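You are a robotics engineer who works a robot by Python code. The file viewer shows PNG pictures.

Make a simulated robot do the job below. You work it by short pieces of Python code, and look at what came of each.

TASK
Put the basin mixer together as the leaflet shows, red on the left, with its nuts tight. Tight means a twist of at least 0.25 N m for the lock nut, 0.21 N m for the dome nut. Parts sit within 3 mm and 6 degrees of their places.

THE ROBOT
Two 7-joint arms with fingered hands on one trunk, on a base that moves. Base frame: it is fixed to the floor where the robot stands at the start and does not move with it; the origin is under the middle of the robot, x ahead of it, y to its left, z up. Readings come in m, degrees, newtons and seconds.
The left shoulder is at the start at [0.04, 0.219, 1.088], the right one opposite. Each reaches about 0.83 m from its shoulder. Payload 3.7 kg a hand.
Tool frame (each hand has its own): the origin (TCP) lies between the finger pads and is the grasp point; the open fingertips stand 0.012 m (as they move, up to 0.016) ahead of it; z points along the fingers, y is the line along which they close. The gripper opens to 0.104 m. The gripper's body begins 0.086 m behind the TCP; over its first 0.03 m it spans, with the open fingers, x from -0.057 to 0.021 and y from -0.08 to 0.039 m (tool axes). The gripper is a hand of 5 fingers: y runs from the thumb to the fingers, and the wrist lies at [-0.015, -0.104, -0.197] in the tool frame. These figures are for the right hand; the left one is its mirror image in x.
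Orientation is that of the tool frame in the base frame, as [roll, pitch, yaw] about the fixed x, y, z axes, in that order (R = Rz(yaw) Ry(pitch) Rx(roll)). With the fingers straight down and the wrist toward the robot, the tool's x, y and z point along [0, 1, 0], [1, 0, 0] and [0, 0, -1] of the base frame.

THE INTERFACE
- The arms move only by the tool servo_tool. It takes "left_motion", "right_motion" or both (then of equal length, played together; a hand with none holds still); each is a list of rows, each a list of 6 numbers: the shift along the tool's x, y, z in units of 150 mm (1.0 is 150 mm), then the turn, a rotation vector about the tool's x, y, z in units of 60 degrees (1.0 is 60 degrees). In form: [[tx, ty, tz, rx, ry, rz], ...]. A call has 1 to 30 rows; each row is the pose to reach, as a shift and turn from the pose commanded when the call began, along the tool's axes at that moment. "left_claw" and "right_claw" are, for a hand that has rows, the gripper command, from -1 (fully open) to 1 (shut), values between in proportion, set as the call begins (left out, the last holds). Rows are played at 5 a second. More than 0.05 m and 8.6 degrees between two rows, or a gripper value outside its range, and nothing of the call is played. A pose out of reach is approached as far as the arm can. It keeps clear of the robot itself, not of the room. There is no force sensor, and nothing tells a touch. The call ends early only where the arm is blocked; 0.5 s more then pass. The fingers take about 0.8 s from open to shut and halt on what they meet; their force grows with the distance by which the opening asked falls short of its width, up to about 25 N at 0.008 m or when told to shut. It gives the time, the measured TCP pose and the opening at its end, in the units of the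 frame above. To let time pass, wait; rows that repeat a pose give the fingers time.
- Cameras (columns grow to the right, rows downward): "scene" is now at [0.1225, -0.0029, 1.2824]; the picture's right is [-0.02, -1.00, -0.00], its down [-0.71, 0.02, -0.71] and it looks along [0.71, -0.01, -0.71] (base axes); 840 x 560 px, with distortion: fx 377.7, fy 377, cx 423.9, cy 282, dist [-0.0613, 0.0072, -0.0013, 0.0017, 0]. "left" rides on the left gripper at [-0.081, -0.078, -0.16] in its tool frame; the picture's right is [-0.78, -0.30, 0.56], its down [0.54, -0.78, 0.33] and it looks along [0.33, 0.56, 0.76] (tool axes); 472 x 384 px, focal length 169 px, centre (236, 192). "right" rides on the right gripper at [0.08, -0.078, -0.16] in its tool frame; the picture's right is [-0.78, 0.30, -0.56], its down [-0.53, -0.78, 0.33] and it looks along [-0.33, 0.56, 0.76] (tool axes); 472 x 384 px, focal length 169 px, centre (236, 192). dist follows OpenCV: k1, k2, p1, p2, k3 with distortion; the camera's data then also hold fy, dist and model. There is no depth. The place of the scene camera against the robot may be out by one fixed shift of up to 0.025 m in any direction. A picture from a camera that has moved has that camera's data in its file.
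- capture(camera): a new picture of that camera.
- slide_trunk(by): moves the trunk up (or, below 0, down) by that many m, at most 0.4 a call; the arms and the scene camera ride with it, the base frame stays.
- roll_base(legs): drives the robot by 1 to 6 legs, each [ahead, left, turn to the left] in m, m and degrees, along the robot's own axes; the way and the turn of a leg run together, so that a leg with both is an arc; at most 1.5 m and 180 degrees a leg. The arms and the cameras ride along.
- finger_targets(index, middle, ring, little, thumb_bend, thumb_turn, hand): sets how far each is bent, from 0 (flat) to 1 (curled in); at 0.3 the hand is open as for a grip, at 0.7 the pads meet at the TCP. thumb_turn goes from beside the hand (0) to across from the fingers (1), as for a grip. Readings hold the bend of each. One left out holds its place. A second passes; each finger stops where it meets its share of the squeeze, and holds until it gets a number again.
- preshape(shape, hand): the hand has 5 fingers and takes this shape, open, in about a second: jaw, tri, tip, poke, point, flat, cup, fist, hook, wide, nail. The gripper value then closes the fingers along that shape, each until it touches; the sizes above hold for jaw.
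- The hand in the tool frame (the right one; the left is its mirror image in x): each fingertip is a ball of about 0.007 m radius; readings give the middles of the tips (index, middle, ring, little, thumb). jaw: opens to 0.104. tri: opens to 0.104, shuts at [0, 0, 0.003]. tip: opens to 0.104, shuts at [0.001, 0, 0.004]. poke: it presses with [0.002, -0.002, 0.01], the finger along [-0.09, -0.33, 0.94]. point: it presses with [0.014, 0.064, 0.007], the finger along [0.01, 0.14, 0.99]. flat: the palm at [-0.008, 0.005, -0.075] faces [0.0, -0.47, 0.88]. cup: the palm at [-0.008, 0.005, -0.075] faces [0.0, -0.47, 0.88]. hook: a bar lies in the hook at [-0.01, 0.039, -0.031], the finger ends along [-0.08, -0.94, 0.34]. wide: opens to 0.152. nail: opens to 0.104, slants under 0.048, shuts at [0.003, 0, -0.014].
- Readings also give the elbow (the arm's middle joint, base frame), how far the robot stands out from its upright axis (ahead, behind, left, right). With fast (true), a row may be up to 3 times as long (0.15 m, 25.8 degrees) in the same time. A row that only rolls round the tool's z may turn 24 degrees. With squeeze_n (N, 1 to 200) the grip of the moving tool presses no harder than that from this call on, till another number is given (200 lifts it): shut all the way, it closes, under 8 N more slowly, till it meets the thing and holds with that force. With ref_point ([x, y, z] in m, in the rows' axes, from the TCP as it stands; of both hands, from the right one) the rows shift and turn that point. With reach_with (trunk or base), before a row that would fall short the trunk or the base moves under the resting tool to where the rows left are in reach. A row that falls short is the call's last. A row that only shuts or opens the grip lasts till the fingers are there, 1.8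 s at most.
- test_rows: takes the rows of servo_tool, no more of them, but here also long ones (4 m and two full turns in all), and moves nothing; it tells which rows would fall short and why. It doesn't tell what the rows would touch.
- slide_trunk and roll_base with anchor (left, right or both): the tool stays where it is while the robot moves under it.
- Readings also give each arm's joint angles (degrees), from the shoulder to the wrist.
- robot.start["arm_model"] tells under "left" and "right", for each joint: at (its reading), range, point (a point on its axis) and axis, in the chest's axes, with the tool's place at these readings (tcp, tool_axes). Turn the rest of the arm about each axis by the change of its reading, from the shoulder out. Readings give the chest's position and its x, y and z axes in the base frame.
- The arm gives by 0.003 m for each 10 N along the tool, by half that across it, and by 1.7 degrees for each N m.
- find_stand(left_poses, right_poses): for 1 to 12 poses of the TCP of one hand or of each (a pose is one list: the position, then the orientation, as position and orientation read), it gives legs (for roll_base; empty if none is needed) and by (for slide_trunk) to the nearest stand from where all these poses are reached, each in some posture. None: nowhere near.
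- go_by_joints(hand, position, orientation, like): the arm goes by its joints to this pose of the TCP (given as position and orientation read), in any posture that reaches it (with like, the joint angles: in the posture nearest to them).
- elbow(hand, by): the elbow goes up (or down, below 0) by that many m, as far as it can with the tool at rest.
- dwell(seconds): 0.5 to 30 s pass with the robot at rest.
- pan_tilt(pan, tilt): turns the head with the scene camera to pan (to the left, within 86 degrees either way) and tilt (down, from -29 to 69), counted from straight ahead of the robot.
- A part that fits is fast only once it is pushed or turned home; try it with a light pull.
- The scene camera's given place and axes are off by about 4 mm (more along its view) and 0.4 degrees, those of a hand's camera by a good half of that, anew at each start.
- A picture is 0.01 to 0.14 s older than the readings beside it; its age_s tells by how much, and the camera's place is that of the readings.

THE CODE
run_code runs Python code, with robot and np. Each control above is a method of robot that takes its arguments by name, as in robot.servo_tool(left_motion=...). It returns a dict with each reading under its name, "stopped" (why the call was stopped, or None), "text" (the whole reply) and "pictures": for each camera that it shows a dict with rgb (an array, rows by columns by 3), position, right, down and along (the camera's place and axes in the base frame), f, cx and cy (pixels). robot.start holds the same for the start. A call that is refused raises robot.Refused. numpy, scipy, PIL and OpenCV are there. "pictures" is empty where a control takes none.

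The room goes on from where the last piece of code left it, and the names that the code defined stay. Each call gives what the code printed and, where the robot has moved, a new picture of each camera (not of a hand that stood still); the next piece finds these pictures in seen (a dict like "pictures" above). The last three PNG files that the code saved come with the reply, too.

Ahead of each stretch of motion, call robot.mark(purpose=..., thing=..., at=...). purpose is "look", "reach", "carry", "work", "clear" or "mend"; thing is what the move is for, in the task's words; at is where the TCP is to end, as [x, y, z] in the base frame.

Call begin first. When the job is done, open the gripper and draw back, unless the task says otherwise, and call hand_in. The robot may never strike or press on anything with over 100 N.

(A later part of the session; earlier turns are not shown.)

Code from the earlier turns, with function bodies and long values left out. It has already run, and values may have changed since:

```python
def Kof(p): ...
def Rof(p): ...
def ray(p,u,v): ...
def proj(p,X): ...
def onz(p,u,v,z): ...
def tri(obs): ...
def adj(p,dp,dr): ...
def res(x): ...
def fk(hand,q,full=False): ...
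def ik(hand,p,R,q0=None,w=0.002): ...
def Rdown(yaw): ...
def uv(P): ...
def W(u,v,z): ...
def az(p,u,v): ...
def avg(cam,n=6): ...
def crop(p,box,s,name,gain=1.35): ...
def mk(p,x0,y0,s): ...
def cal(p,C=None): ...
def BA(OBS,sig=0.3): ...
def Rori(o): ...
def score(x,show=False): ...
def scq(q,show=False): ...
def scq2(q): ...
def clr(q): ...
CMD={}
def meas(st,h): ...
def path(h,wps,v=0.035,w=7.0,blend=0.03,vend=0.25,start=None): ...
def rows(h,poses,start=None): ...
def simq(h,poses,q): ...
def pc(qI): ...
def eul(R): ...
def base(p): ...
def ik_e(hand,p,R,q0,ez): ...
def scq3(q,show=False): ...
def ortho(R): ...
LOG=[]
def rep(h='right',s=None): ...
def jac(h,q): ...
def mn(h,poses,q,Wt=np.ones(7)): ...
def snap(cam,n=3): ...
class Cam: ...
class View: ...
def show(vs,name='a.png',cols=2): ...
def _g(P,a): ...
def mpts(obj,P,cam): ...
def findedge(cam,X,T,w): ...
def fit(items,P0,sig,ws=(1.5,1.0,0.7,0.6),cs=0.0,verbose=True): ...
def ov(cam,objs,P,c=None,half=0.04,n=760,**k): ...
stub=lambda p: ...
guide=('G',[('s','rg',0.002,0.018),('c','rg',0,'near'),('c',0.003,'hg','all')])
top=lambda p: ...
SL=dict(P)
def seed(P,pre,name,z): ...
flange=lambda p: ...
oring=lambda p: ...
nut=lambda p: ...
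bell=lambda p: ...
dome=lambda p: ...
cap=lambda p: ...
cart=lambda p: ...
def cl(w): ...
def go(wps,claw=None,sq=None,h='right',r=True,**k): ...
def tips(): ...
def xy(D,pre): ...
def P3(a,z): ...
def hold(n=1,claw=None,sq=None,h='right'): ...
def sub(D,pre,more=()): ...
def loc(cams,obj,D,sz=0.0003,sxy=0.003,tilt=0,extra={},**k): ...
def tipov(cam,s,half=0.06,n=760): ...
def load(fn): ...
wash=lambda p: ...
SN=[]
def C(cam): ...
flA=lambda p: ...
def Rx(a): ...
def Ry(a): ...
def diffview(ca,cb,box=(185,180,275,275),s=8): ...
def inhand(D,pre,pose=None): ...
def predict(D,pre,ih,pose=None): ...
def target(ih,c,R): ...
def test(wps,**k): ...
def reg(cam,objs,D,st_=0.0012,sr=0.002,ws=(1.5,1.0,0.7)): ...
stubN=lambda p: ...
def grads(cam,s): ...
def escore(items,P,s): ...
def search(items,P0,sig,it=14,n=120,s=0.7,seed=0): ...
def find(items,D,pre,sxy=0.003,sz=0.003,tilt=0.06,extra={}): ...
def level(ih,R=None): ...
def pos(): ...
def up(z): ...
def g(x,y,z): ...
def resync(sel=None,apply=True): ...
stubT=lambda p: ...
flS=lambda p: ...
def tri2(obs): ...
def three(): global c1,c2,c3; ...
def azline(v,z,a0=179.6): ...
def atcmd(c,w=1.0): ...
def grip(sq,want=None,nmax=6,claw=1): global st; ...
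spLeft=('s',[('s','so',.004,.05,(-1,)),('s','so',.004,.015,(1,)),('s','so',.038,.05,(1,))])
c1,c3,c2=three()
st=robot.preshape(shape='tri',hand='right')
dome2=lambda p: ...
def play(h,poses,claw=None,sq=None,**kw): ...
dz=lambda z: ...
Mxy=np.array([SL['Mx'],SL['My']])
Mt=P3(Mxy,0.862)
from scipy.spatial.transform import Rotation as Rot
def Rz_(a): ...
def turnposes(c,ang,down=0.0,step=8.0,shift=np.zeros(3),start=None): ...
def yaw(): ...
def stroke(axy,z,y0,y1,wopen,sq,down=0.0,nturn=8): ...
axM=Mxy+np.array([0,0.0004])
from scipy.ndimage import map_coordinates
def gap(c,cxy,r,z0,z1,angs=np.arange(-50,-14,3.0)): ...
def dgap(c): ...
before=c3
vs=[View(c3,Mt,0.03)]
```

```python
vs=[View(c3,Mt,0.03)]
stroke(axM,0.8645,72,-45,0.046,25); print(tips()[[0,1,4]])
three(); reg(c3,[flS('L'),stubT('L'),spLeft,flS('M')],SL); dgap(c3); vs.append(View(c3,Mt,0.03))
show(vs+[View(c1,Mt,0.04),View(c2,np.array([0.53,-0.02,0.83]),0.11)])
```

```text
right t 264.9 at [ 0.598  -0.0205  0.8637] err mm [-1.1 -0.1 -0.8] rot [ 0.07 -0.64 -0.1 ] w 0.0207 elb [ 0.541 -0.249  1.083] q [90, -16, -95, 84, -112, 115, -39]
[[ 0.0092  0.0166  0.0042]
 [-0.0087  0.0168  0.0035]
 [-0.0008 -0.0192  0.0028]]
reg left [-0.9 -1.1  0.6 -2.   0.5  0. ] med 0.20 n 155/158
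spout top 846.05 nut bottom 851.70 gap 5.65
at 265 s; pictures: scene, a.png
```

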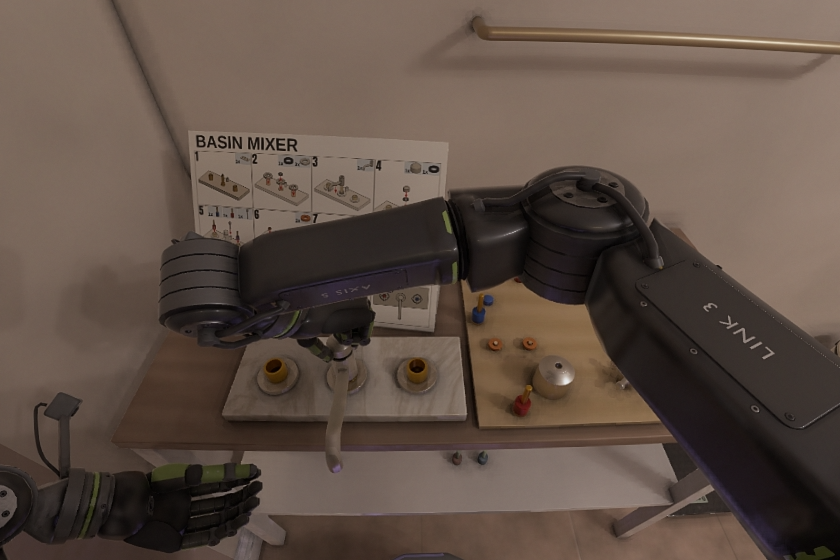

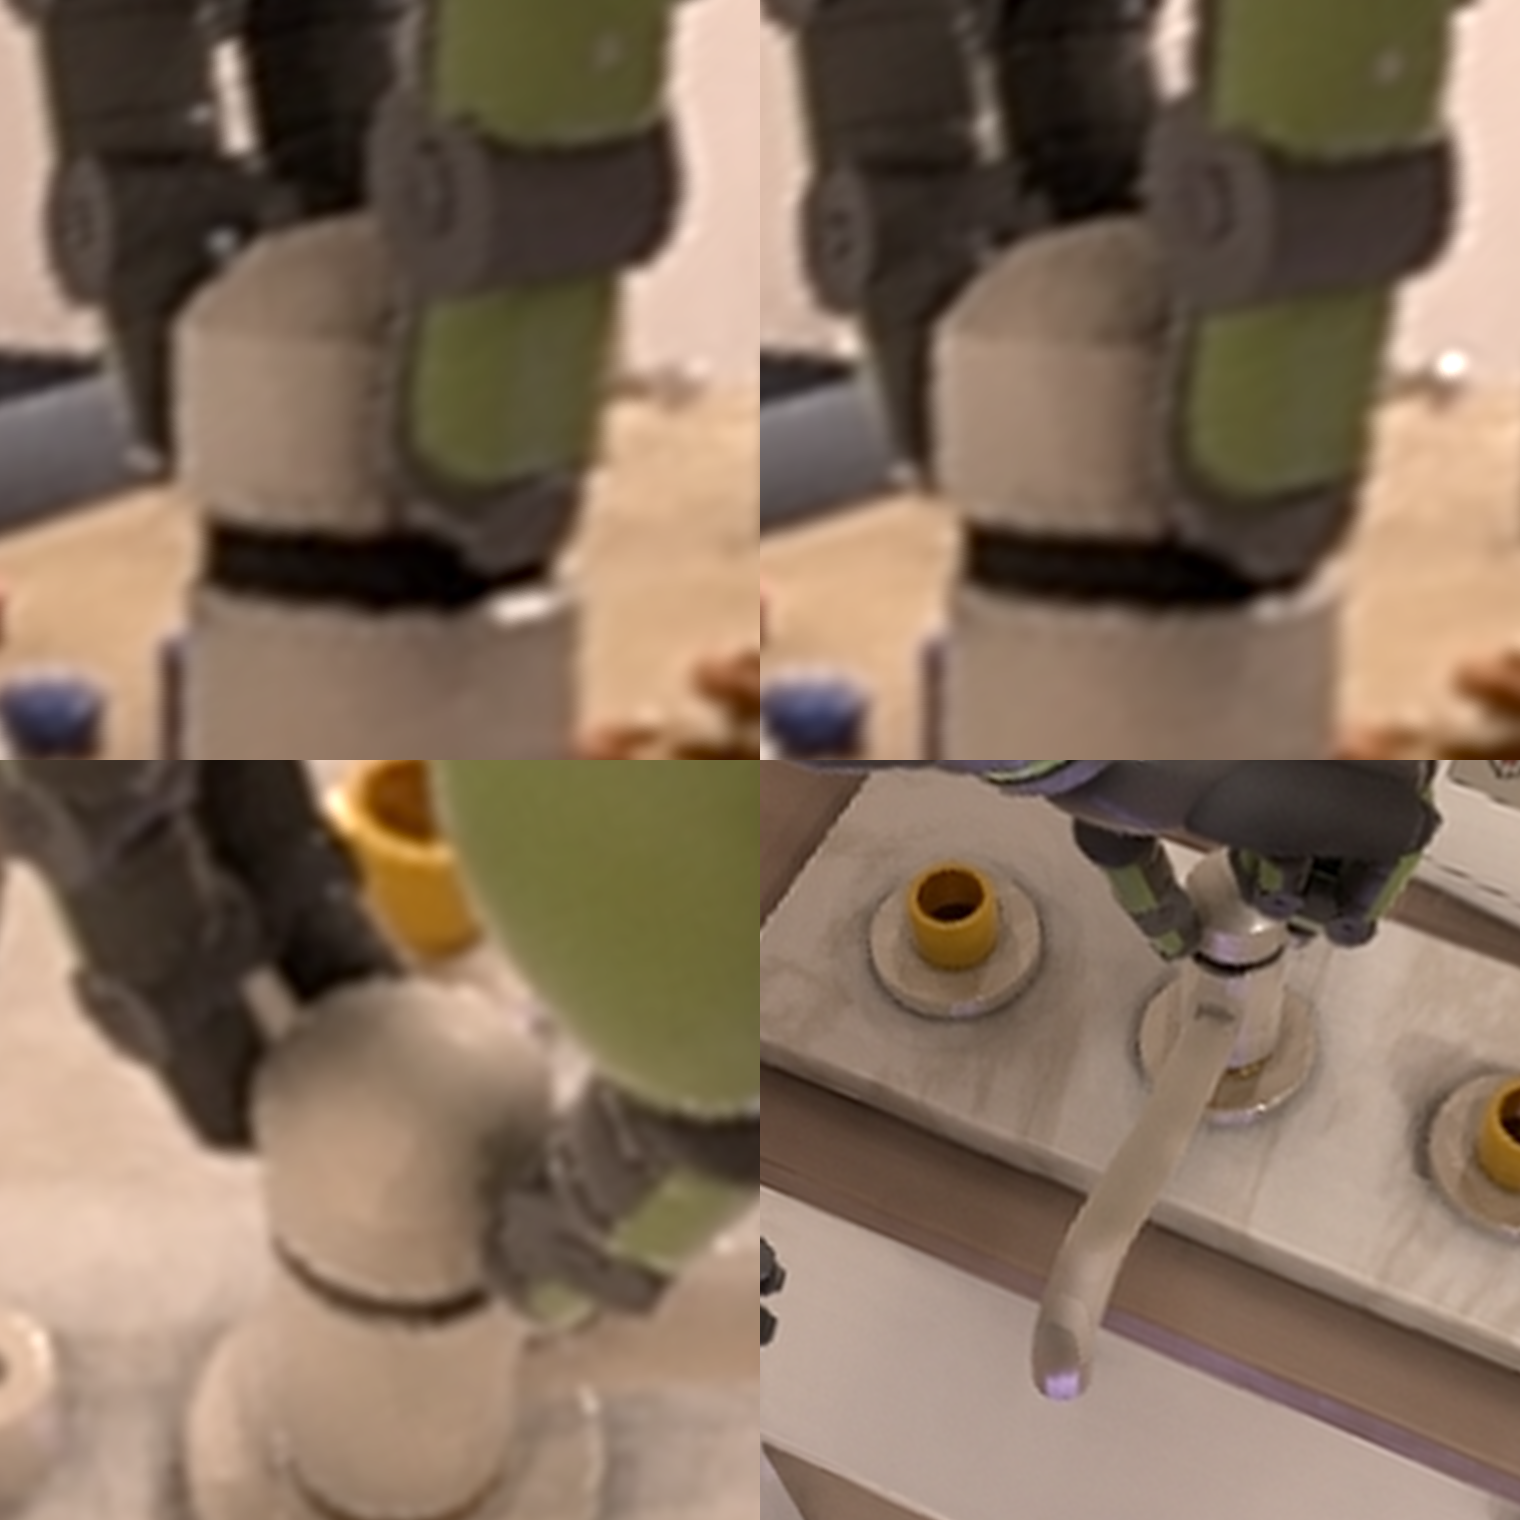

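```python
vs=[View(c3,Mt,0.03)]
stroke(axM,0.8645,72,-45,0.046,25); print(tips()[[0,1,4]])
three(); reg(c3,[flS('L'),stubT('L'),spLeft,flS('M')],SL); dgap(c3); vs.append(View(c3,Mt,0.03))
show(vs+[View(c1,Mt,0.04),View(c2,np.array([0.53,-0.02,0.83]),0.11)])
```

```text
right t 270.5 at [ 0.5983 -0.0197  0.8629] err mm [-0.8  0.7 -1.6] rot [-0.28 -0.28 -0.1 ] w 0.0214 elb [ 0.541 -0.245  1.094] q [92, -16, -96, 84, -110, 113, -39]
[[ 0.01    0.0164  0.003 ]
 [-0.0098  0.0168  0.0035]
 [-0.0011 -0.018   0.0036]]
reg left [ 0.4 -0.6  0.5 -1.6  0.4 -0.5] med 0.19 n 150/158
spout top 846.10 nut bottom 851.65 gap 5.55
at 270 s; pictures: scene, a.png
```

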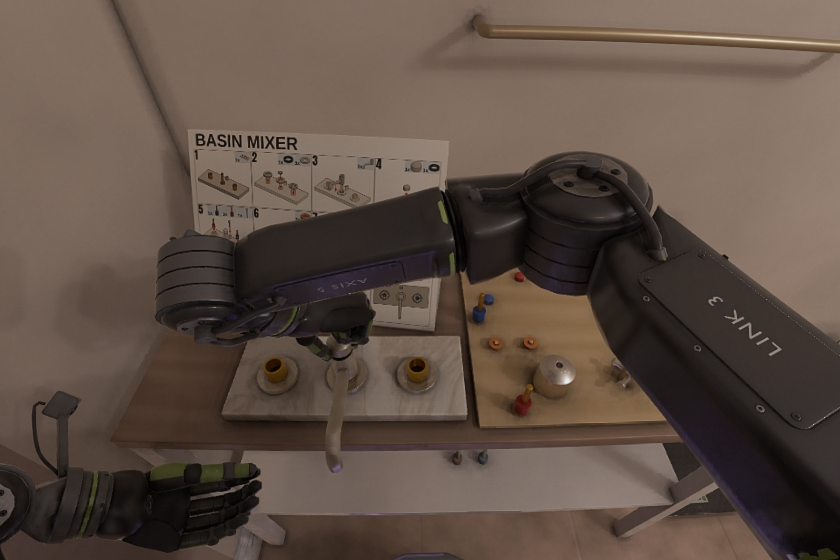

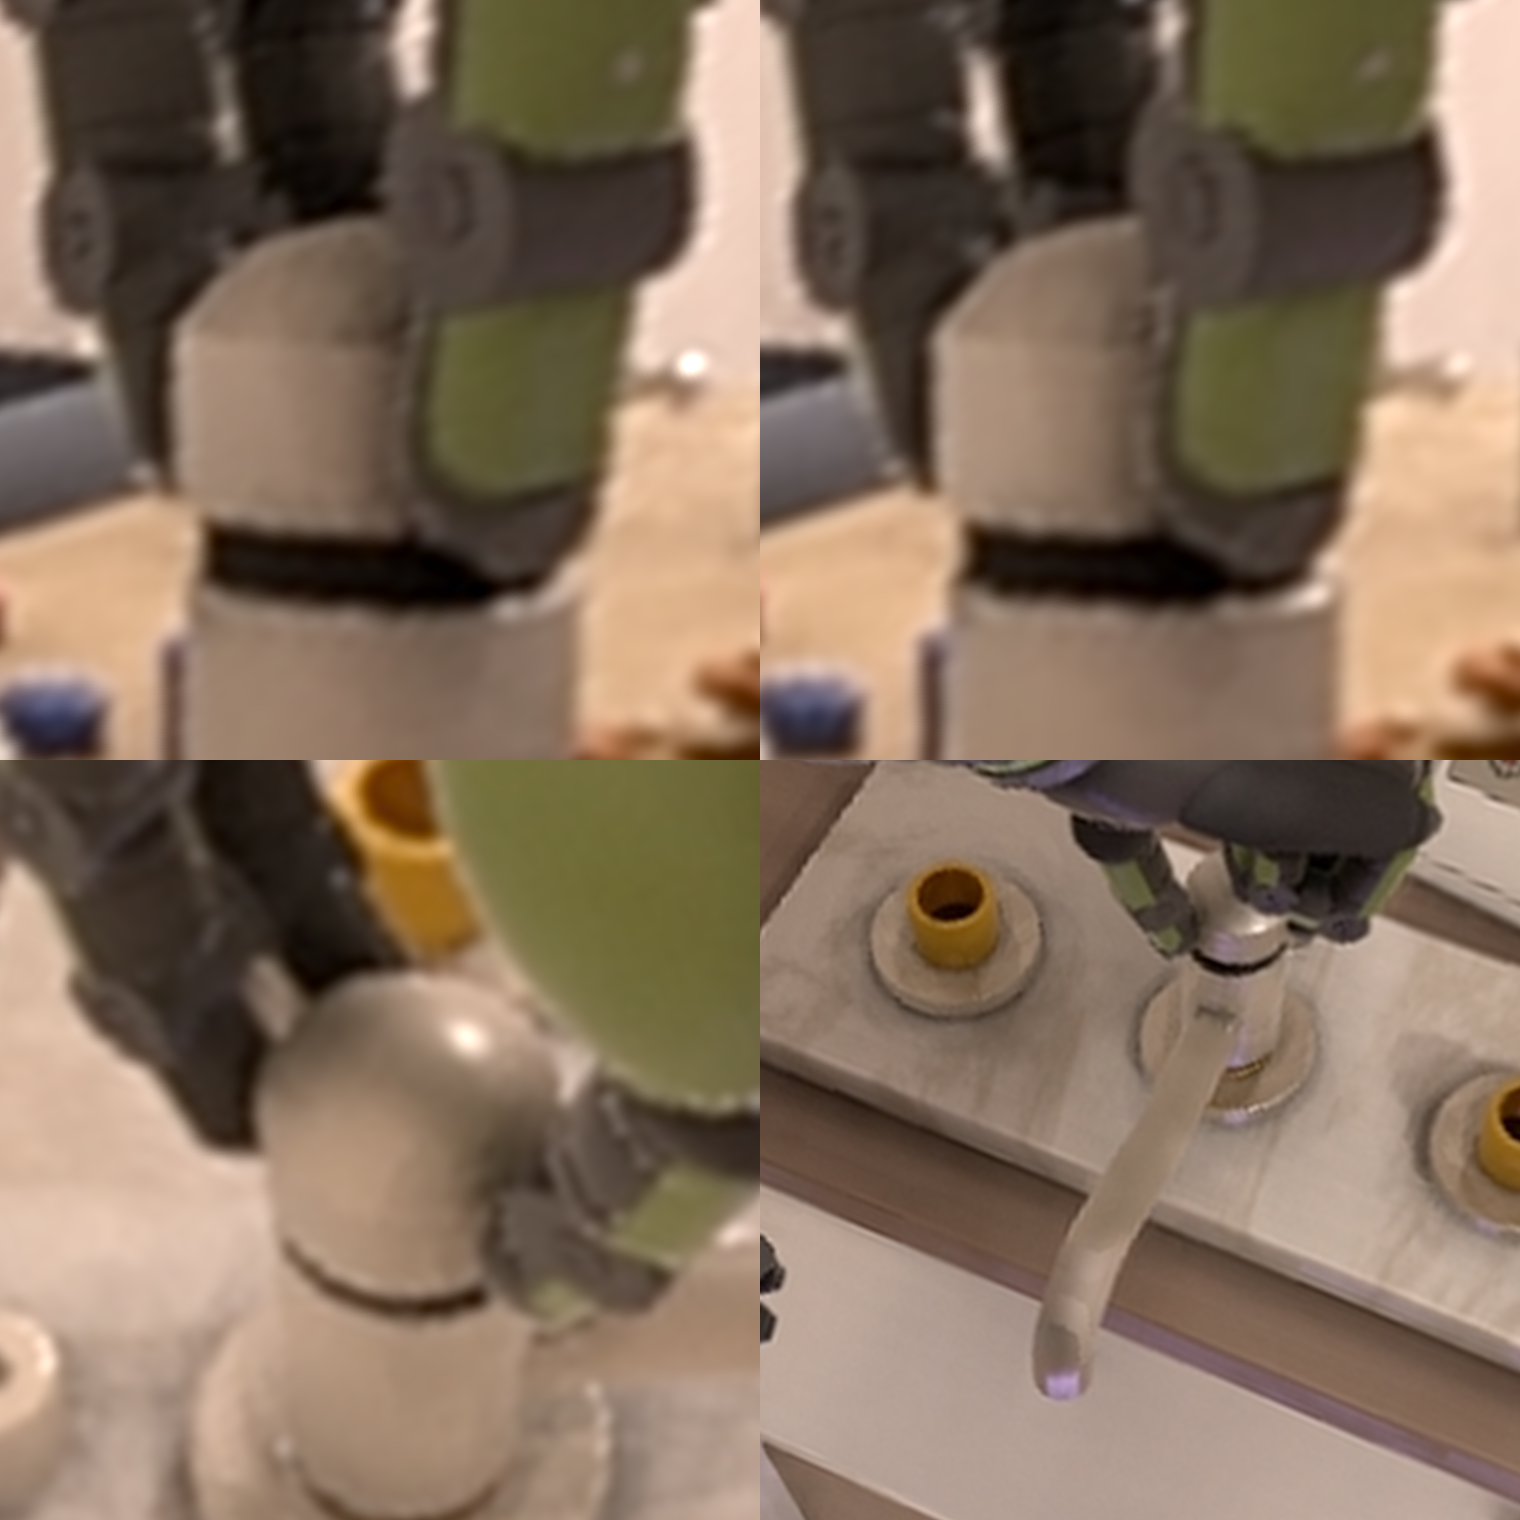

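```python
print([l for l in st['text'].split('\n') if 'allow' in l])
p=CMD['right'][0]
ps=[(p,Rdown(-45)),(p,Rdown(-45)),(p,Rdown(-52)),(p,Rdown(-60))]
print(robot.test_rows(right_motion=rows('right',ps))['text'] if False else '')
test([(p,Rdown(-60),0.01)])
```

```text
["right joints allow a turn about the tool's z of: [30.0, -120.0]"]

4 every row is in reach
at 270 s; pictures: scene
```

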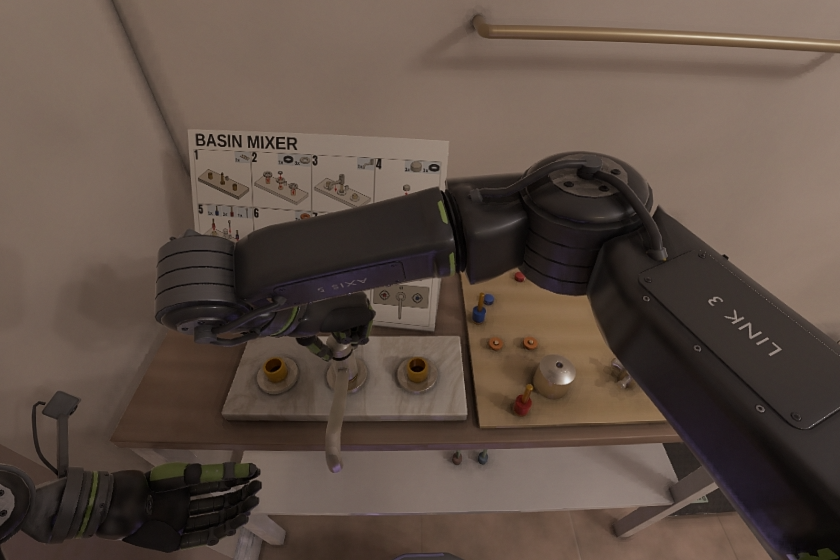

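```python
play('right',[(p,Rdown(-45)),(p,Rdown(-53)),(p,Rdown(-62))],claw=1,sq=200)
ca=C('right'); rep(); print(tips()[[0,1,4]])
cb=C('right')
import cv2
def camrot(ca,cb):
    ga=cv2.cvtColor(ca.img,cv2.COLOR_RGB2GRAY); gb=cv2.cvtColor(cb.img,cv2.COLOR_RGB2GRAY)
    m=np.full(ga.shape,255,np.uint8); cv2.fillPoly(m,[np.array([[215,190],[270,150],[472,200],[472,384],[290,384],[280,285],[210,275]])],0)
    pa=cv2.goodFeaturesToTrack(ga,300,0.02,5,mask=m); pb,ok,_=cv2.calcOpticalFlowPyrLK(ga,gb,pa,None,winSize=(15,15),maxLevel=2)
    pa=pa[ok[:,0]==1,0]; pb=pb[ok[:,0]==1,0]
    f=lambda q:(lambda v:v/np.linalg.norm(v,axis=1)[:,None])(np.c_[(q-[236,192])/169.,np.ones(len(q))])
    A,Bv=f(pa),f(pb); w=np.ones(len(A))
    for _ in range(5):
        r,_=Rot.align_vectors(A,Bv,weights=w); e=np.linalg.norm(A-r.apply(Bv),axis=1)*169; w=1/(1+(e/0.2)**2)
    Mt_=np.array([[-0.78,0.30,-0.56],[-0.53,-0.78,0.33],[-0.33,0.56,0.76]]).T
    print('turn in tool axes deg',(Mt_@r.as_rotvec(degrees=True)).round(3),'n',len(A),'med',np.median(e).round(2))
camrot(ca,cb)
three(); reg(c3,[flS('L'),stubT('L'),spLeft,flS('M')],SL); dgap(c3)
```

```text
right t 271.5 at [ 0.5985 -0.0194  0.8628] err mm [-0.6  1.  -1.7] rot [-0.49  0.08  0.  ] w 0.0215 elb [ 0.532 -0.225  1.102] q [93, -20, -98, 73, -101, 116, -27]
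[[ 0.01    0.0164  0.003 ]
 [-0.0098  0.0168  0.0035]
 [-0.0011 -0.018   0.0036]]
Traceback (most recent call last):
  File "code122", line 17, in <module>
    camrot(ca,cb)
    ~~~~~~^^^^^^^
  File "code122", line 9, in camrot
    pa=cv2.goodFeaturesToTrack(ga,300,0.02,5,mask=m); pb,ok,_=cv2.calcOpticalFlowPyrLK(ga,gb,pa,None,winSize=(15,15),maxLevel=2)
                                                              ~~~~~~~~~~~~~~~~~~~~~~~~^^^^^^^^^^^^^^^^^^^^^^^^^^^^^^^^^^^^^^^^^^
cv2.error: OpenCV(4.12.0) /io/opencv/modules/video/src/lkpyramid.cpp:753: error: (-215:Assertion failed) img.depth() == CV_8U && winSize.width > 2 && winSize.height > 2 in function 'buildOpticalFlowPyramid'
at 271 s; pictures: scene, right
```

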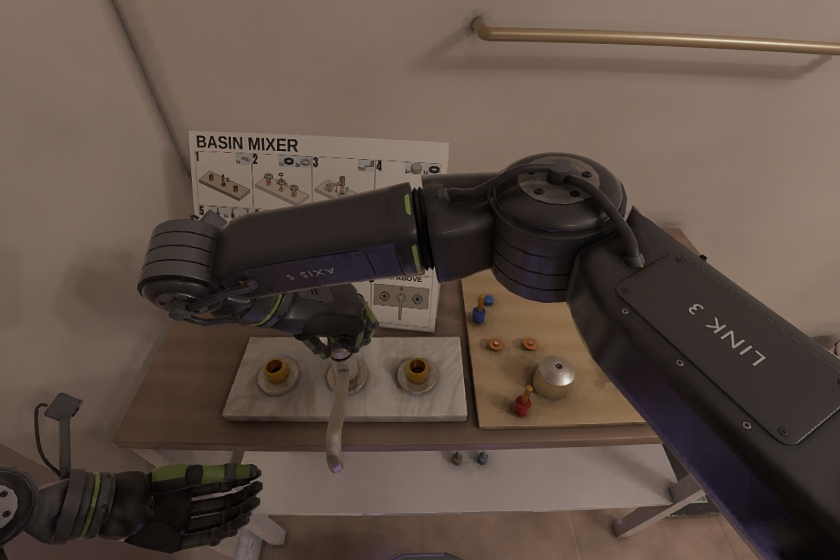

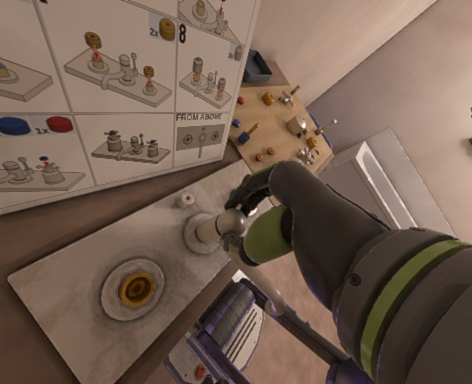

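```python
def u8(c): 
    a=c.img; a=a*255 if a.max()<=1.5 else a
    return cv2.cvtColor(np.clip(a,0,255).astype(np.uint8),cv2.COLOR_RGB2GRAY)
def camrot(ca,cb):
    ga,gb=u8(ca),u8(cb)
    m=np.full(ga.shape,255,np.uint8); cv2.fillPoly(m,[np.array([[205,180],[270,145],[472,195],[472,384],[290,384],[280,290],[200,280]])],0)
    pa=cv2.goodFeaturesToTrack(ga,300,0.02,5,mask=m); pb,ok,_=cv2.calcOpticalFlowPyrLK(ga,gb,pa,None,winSize=(15,15),maxLevel=2)
    pa=pa[ok[:,0]==1,0]; pb=pb[ok[:,0]==1,0]
    f=lambda q:(lambda v:v/np.linalg.norm(v,axis=1)[:,None])(np.c_[(q-[236,192])/169.,np.ones(len(q))])
    A,Bv=f(pa),f(pb); w=np.ones(len(A))
    for _ in range(5):
        r,_=Rot.align_vectors(A,Bv,weights=w); e=np.linalg.norm(A-r.apply(Bv),axis=1)*169; w=1/(1+(e/0.2)**2)
    Mt_=np.array([[-0.78,0.30,-0.56],[-0.53,-0.78,0.33],[-0.33,0.56,0.76]]).T
    print('turn in tool axes deg',(Mt_@r.as_rotvec(degrees=True)).round(3),'n',len(A),'med',np.median(e).round(2))
camrot(ca,cb)
three(); reg(c3,[flS('L'),stubT('L'),spLeft,flS('M')],SL); dgap(c3); cg=c1; camrot(ca,cg)
robot.mark(purpose='clear',thing='dome nut',at=base(P3(axM,0.90)))
hold(1,claw=cl(0.046))
three(); camrot(cg,c1)
reg(c3,[flS('L'),stubT('L'),spLeft,flS('M')],SL); dgap(c3)
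show([View(c3,Mt,0.03),View(c1,Mt,0.04)])
```

```text
turn in tool axes deg [-0.001 -0.001 -0.   ] n 300 med 0.01
reg left [ 0.  -0.6  0.3 -1.8  0.8  0.4] med 0.19 n 153/158
spout top 846.20 nut bottom 851.60 gap 5.40
turn in tool axes deg [0.001 0.    0.   ] n 300 med 0.01
right t 272.8 at [ 0.5988 -0.0188  0.8646] err mm [-0.3  1.6  0.1] rot [-0.45 -0.01  0.  ] w 0.0465 elb [ 0.531 -0.229  1.104] q [93, -20, -98, 73, -101, 116, -28]
turn in tool axes deg [-0.233  0.245  0.057] n 300 med 0.22
reg left [ 0.5 -0.9  0.4 -0.9  0.4  0. ] med 0.19 n 150/158
spout top 846.10 nut bottom 851.45 gap 5.35
at 273 s; pictures: scene, right, a.png
```

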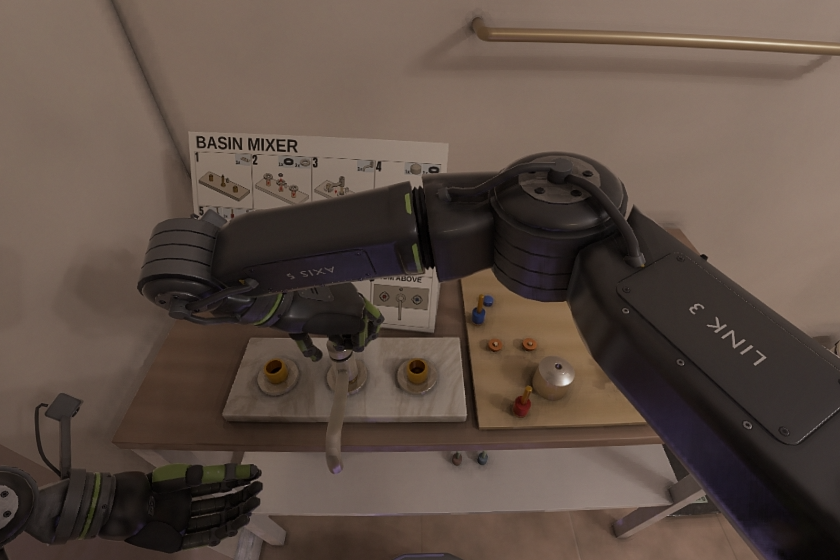

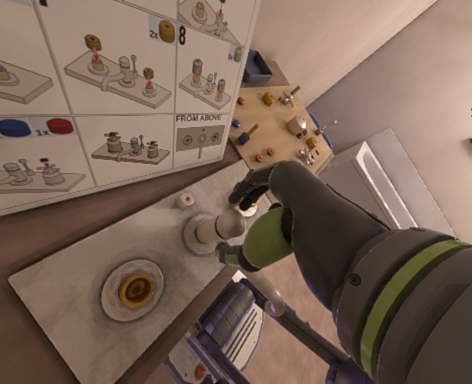

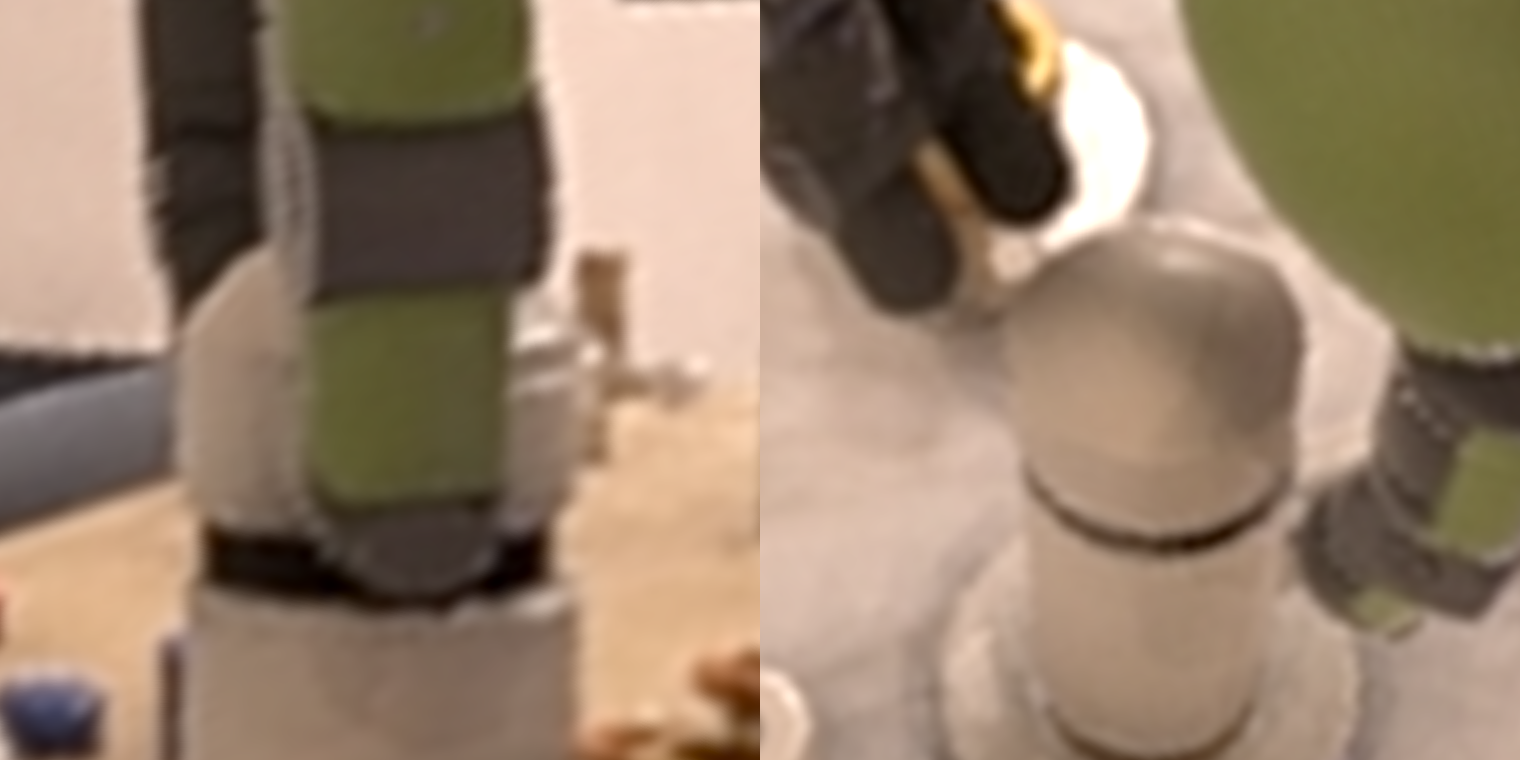

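```python
from scipy.optimize import least_squares
def depthpts(c,px):
    d=np.c_[(px-[236,192])/169.,np.ones(len(px))]
    # rays in the table frame
    X0=c.o; cand=[c.M,c.M.T]
    for M in cand:
        r=d@M.T
        if np.abs(c.pr(X0+0.3*r)-px).max()<2: break
    else: raise Exception('axes')
    out=[]
    for v in r:
        ts=[]
        def pl(n,k,cond):
            den=n@v
            if abs(den)>1e-6:
                t=(k-n@X0)/den
                if t>0 and cond(X0+t*v): ts.append(t)
        Zv=np.array([0,0,1.])
        pl(Zv,0.7795,lambda X:0.525<X[0]<0.68 and -0.195<X[1]<0.155)
        pl(Zv,0.762,lambda X:0.505<X[0]<0.98 and -0.8<X[1]<0.3)
        pl(np.array([1,0,-0.5]),0.72-0.5*0.765,lambda X:0.76<X[2]<1.03 and -0.15<X[1]<0.25)
        pl(np.array([1,0,0.]),0.99,lambda X:True); pl(Zv,0,lambda X:True); pl(np.array([0,1.,0]),-1.6,lambda X:True)
        out.append(X0+min(ts)*v if ts else X0+2*v)
    return np.array(out)
def cammove(ca,cb):
    ga,gb=u8(ca),u8(cb)
    m=np.full(ga.shape,255,np.uint8); cv2.fillPoly(m,[np.array([[180,180],[270,145],[472,195],[472,384],[130,384],[180,280]])],0)
    pa=cv2.goodFeaturesToTrack(ga,500,0.01,4,mask=m); pb,ok,_=cv2.calcOpticalFlowPyrLK(ga,gb,pa,None,winSize=(13,13),maxLevel=2)
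    pa=pa[ok[:,0]==1,0].astype(float); pb=pb[ok[:,0]==1,0].astype(float)
    X=depthpts(ca,pa); T=CMD['right'][0]; p0=ca.pr(X)
    def res(x):
        Y=Rot.from_rotvec(x[3:],degrees=True).inv().apply(X-T-x[:3]*1e-3)+T
        return (ca.pr(Y)-p0-(pb-pa)).ravel()
    r=least_squares(res,np.zeros(6),loss='cauchy',f_scale=0.1); J=r.jac; s=np.sqrt(np.diag(np.linalg.inv(J.T@J)))*0.1
    print('TCP shift mm',r.x[:3].round(2),'turn deg (table axes)',r.x[3:].round(3),'sd',s.round(3),'med',np.median(abs(r.fun)).round(3))
cammove(cg,c1)
```

```text
TCP shift mm [ 0.73 -0.53  1.34] turn deg (table axes) [0.1   0.019 0.031] sd [0.022 0.023 0.044 0.007 0.016 0.007] med 0.101
at 273 s; pictures: none, as the robot has not moved
```

```python
o1,o3,o2=c1,c3,c2
robot.mark(purpose='work',thing='dome nut',at=base(P3(axM,0.8645)))
stroke(axM,0.8645,72,-62,0.046,200,nturn=6); print(tips()[[0,1,4]])
three(); reg(c3,[flS('L'),stubT('L'),spLeft,flS('M')],SL); dgap(c3); cg=c1
robot.mark(purpose='clear',thing='dome nut',at=base(P3(axM,0.90)))
hold(1,claw=cl(0.046))
three(); cammove(cg,c1)
reg(c3,[flS('L'),stubT('L'),spLeft,flS('M')],SL); dgap(c3)
for c in (o1,c1):
    atcmd(c); reg(c,[flS('L'),flS('M'),stubT('L'),guide],SL,ws=(2,1.5,1.0,0.7,0.7))
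show([View(o3,Mt,0.03),View(c3,Mt,0.03),View(o1,Mt,0.03),View(c1,Mt,0.03)])
```

```text
right t 277.7 at [ 0.596  -0.0196  0.8635] err mm [-3.1  0.8 -1. ] rot [-0.44 -0.23 -0.1 ] w 0.0198 elb [ 0.53  -0.225  1.104] q [94, -20, -99, 74, -100, 115, -27]
[[ 0.01    0.0177  0.0037]
 [-0.0083  0.0177  0.0042]
 [-0.0008 -0.0199  0.0031]]
reg left [ 0.  -0.5 -2.  -1.8  1.7  1.2] med 0.20 n 147/158
spout top 845.90 nut bottom 851.00 gap 5.10
right t 279.2 at [ 0.5991 -0.0196  0.8644] err mm [ 0.   0.8 -0.1] rot [-0.48 -0.37 -0.  ] w 0.0472 elb [ 0.53  -0.225  1.104] q [94, -20, -99, 74, -100, 115, -27]
TCP shift mm [ 1.55  0.02 -0.21] turn deg (table axes) [-0.063  0.004 -0.011] sd [0.021 0.025 0.047 0.008 0.016 0.007] med 0.123
reg left [ 1.4  0.1  0.3 -1.1  0.4  0.4] med 0.20 n 150/158
spout top 846.25 nut bottom 851.10 gap 4.85
reg right [ 1.9  0.1 -1.6 -1.8 -0.4 -0.3] med 0.21 n 193/202
reg right [ 2.1 -0.3 -1.9 -1.7 -0.3 -1.4] med 0.20 n 196/202
at 279 s; pictures: scene, a.png
```

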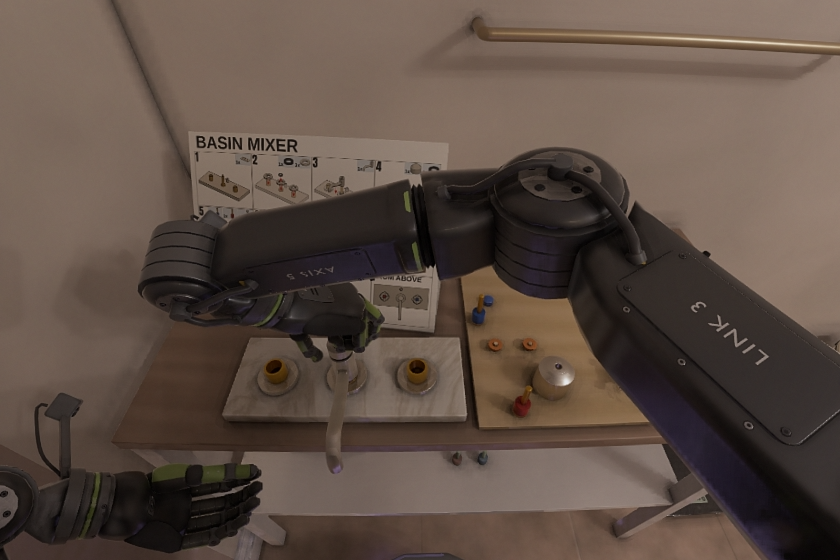

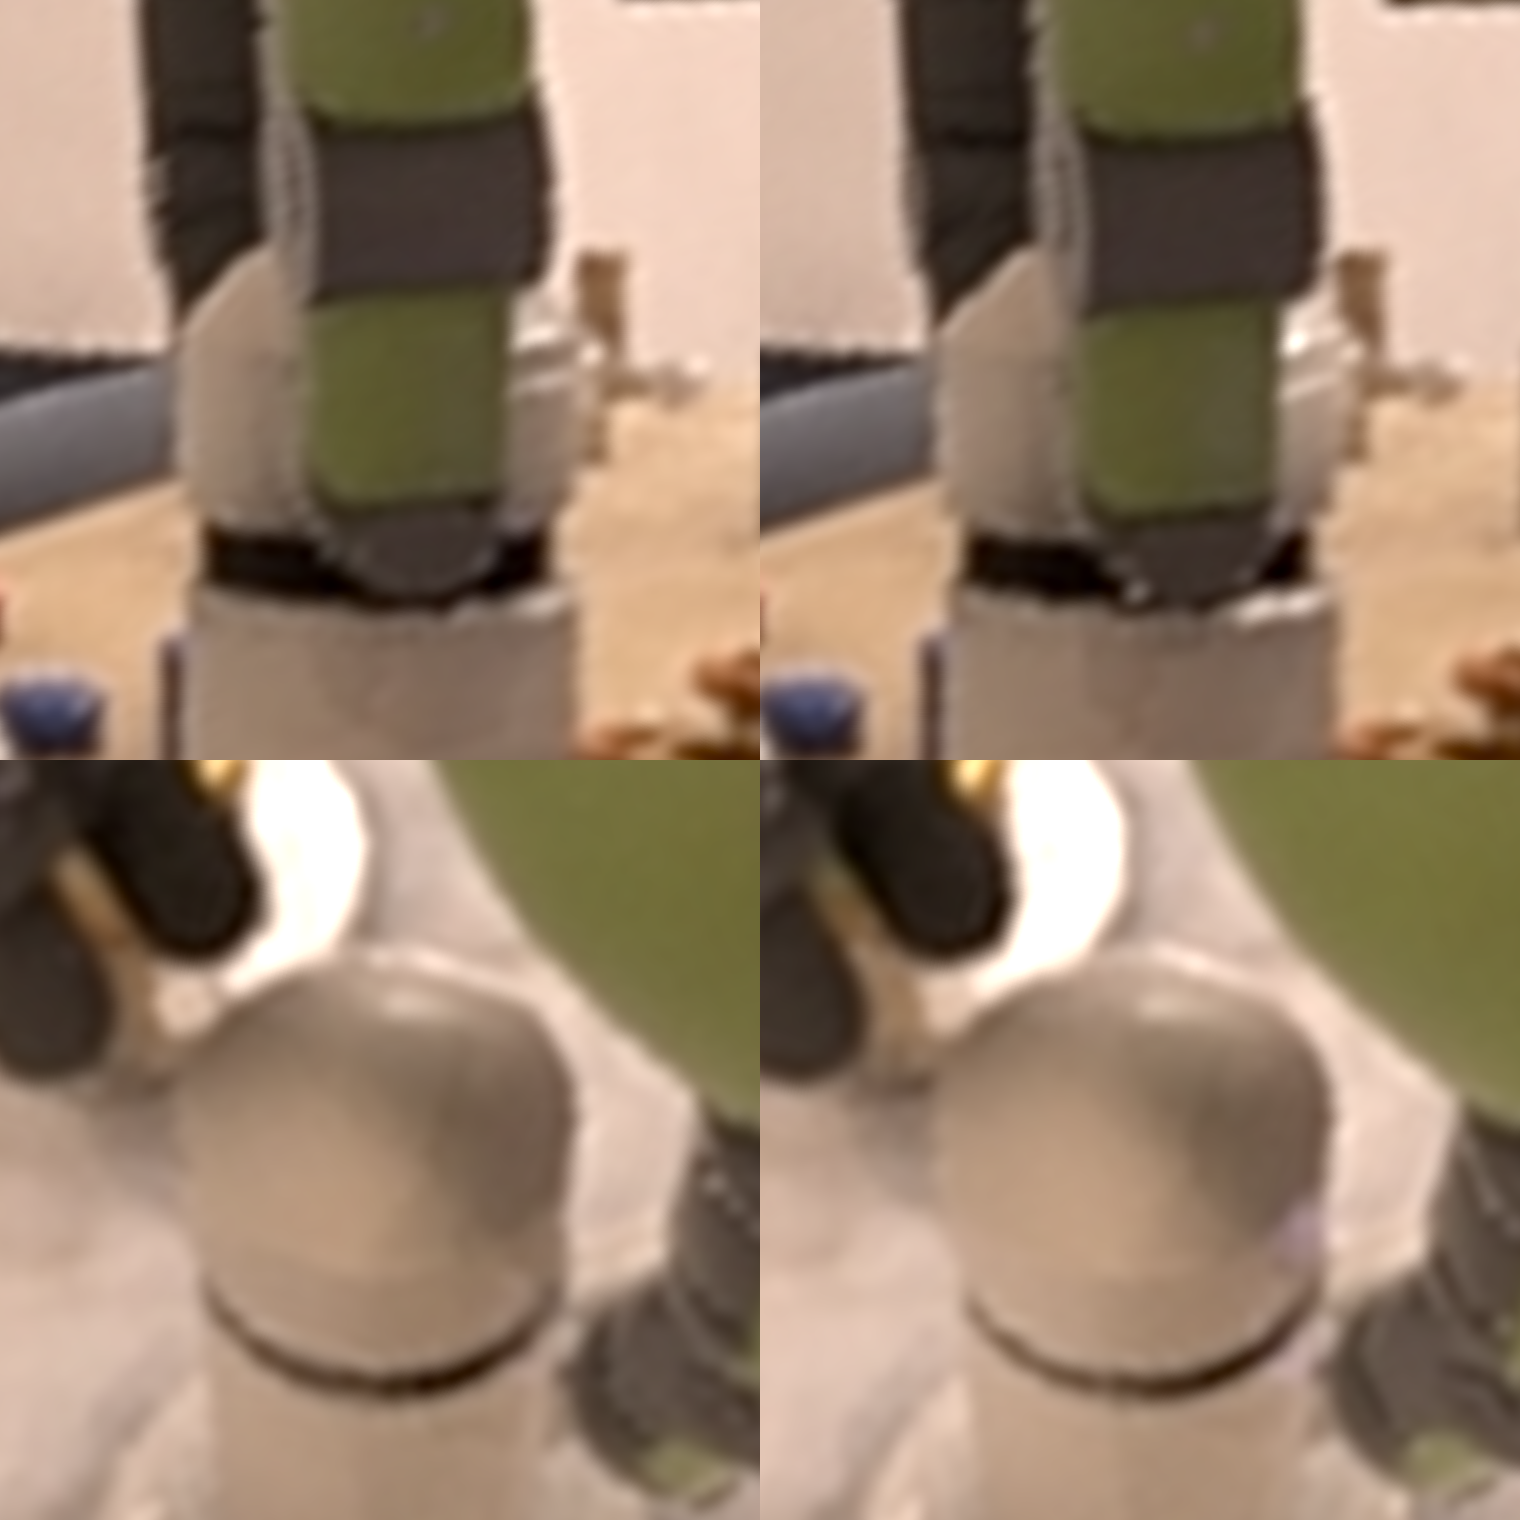

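```python
axM=axM+np.array([-0.0008,0.0003])
robot.mark(purpose='work',thing='dome nut',at=base(P3(axM,0.864)))
vs=[]
def yawerr():
    Rm=LOG[-1][2][1]; Rc=LOG[-1][1][1]
    return Rot.from_matrix(Rm@Rc.T).as_rotvec(degrees=True)[2]
for i in range(2):
    stroke(axM,0.8645,72,-62,0.046,200,nturn=6); print(tips()[[0,1,4]].ravel(),yawerr())
    three(); reg(c3,[flS('L'),stubT('L'),spLeft,flS('M')],SL); dgap(c3); vs+=[View(c3,Mt,0.03),View(c2,np.array([0.53,-0.02,0.83]),0.11)]
    if yawerr()>0.25: break
show(vs)
```

```text
right t 284.3 at [ 0.5986 -0.0201  0.8634] err mm [ 0.3  0.  -1.1] rot [-0.58 -0.19 -0.4 ] w 0.0208 elb [ 0.531 -0.226  1.098] q [93, -20, -98, 73, -101, 116, -27]
[ 0.01    0.0173  0.0035 -0.0093  0.0182  0.0037  0.0009 -0.0198  0.0032] -0.39947264426679413
reg left [ 0.7 -0.3  1.3 -2.1  0.2 -0.1] med 0.22 n 152/158
spout top 846.00 nut bottom 850.65 gap 4.65
right t 290.4 at [ 0.5979 -0.0207  0.8635] err mm [-0.4 -0.6 -1. ] rot [-0.4  -0.32 -0.4 ] w 0.02 elb [ 0.53  -0.228  1.1  ] q [93, -20, -98, 74, -101, 116, -27]
[ 0.0102  0.0161  0.004  -0.0078  0.0172  0.0032 -0.0004 -0.02    0.003 ] -0.40043369229014847
reg left [ 1.1 -0.7  0.5  1.5 -0.7 -0.1] med 0.29 n 137/158
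spout top 843.75 nut bottom 847.85 gap 4.10
at 290 s; pictures: scene, right, a.png
```

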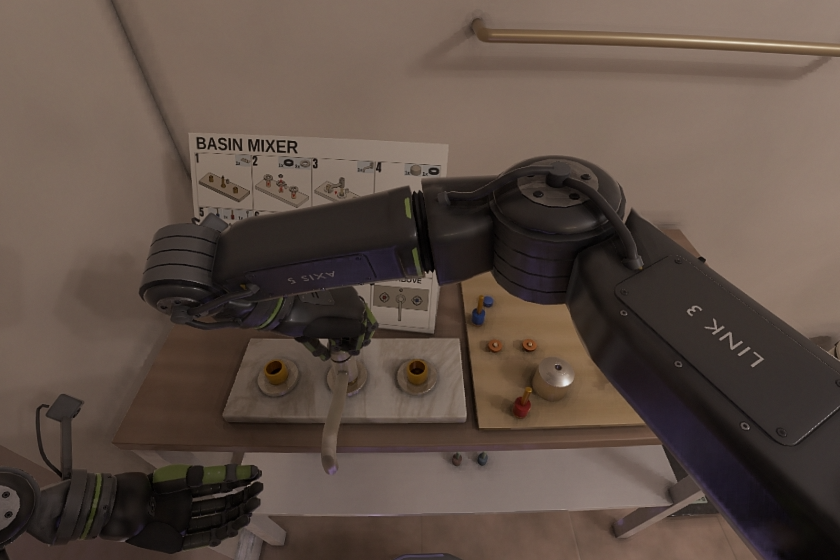

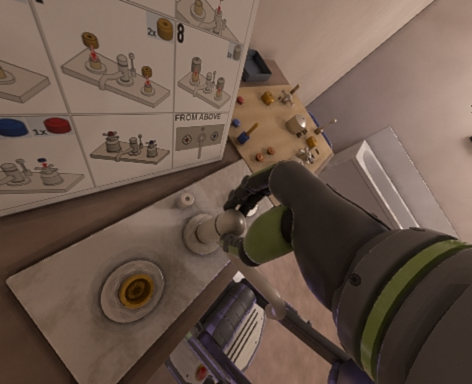

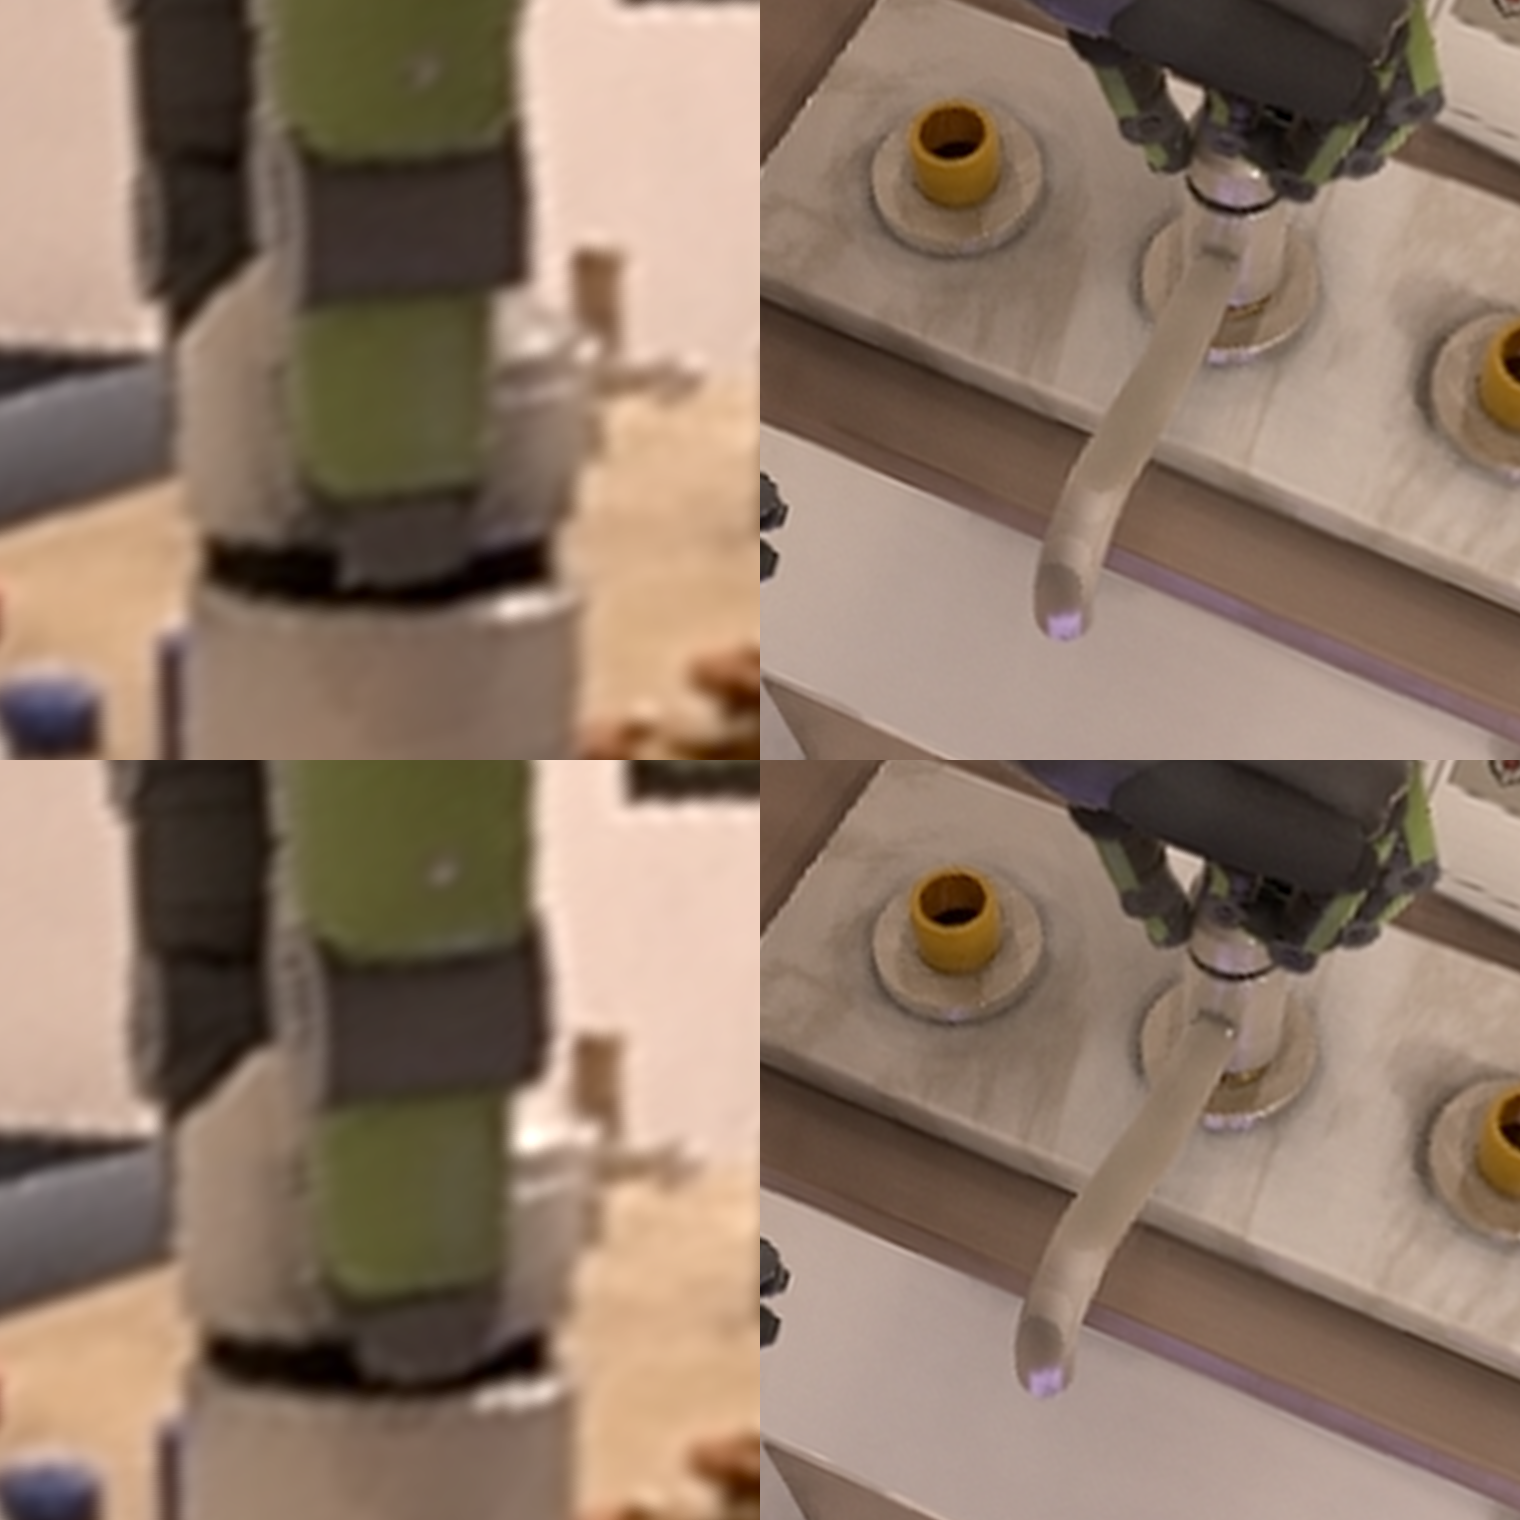

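```python
def spaz(c,r=0.122,z=0.83,ret=False):
    a=np.arange(150,210,0.1); pr=0
    for rr in (r-0.006,r-0.003,r,r+0.003):
        X=np.c_[Mxy[0]+rr*np.cos(np.radians(a)),Mxy[1]+rr*np.sin(np.radians(a)),np.full(len(a),z)]
        p=c.pr(X); im=c.img.astype(float); ch=(im[...,0]-im[...,2])/(im.sum(2)+1e-6)
        pr=pr+map_coordinates(ch,[p[:,1],p[:,0]],order=1)
    from scipy.ndimage import uniform_filter1d
    s=uniform_filter1d(pr,70); i=s[60:-60].argmax()+60
    w=np.clip(pr-(np.median(pr)+s[i])/2,0,None); w[abs(a-a[i])>7]=0
    w=(w>0)*1.0
    return (a*w).sum()/w.sum()
SR=[flS('L'),flS('R'),flS('M'),stubT('L'),stubT('R')]
def regS(c): reg(c,SR,SL,ws=(2,1.5,1.0,0.7,0.7))
for c in [s for s in SN[-14:] if s.img.shape[0]==560]:
    regS(c); print(round(spaz(c),2))
v=View(c2,np.array([0.53,-0.02,0.835]),0.1,top=True)
show([v])
```

```text
reg scene [-0.3 -0.1  1.5 -1.4 -0.5  3.4] med 0.20 n 209/227
156.5
reg scene [-0.6  0.3 -1.1 -1.9  1.8  2.9] med 0.20 n 213/227
156.85
reg scene [-0.3 -0.1  1.6 -1.5 -0.4  3.5] med 0.20 n 212/227
156.5
reg scene [-0.5  0.   1.7 -1.4 -0.5  3.9] med 0.20 n 211/227
159.7
reg scene [-0.3 -0.2  3.3 -0.9 -2.   3.8] med 0.20 n 207/227
158.7
at 290 s; pictures: a.png
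```

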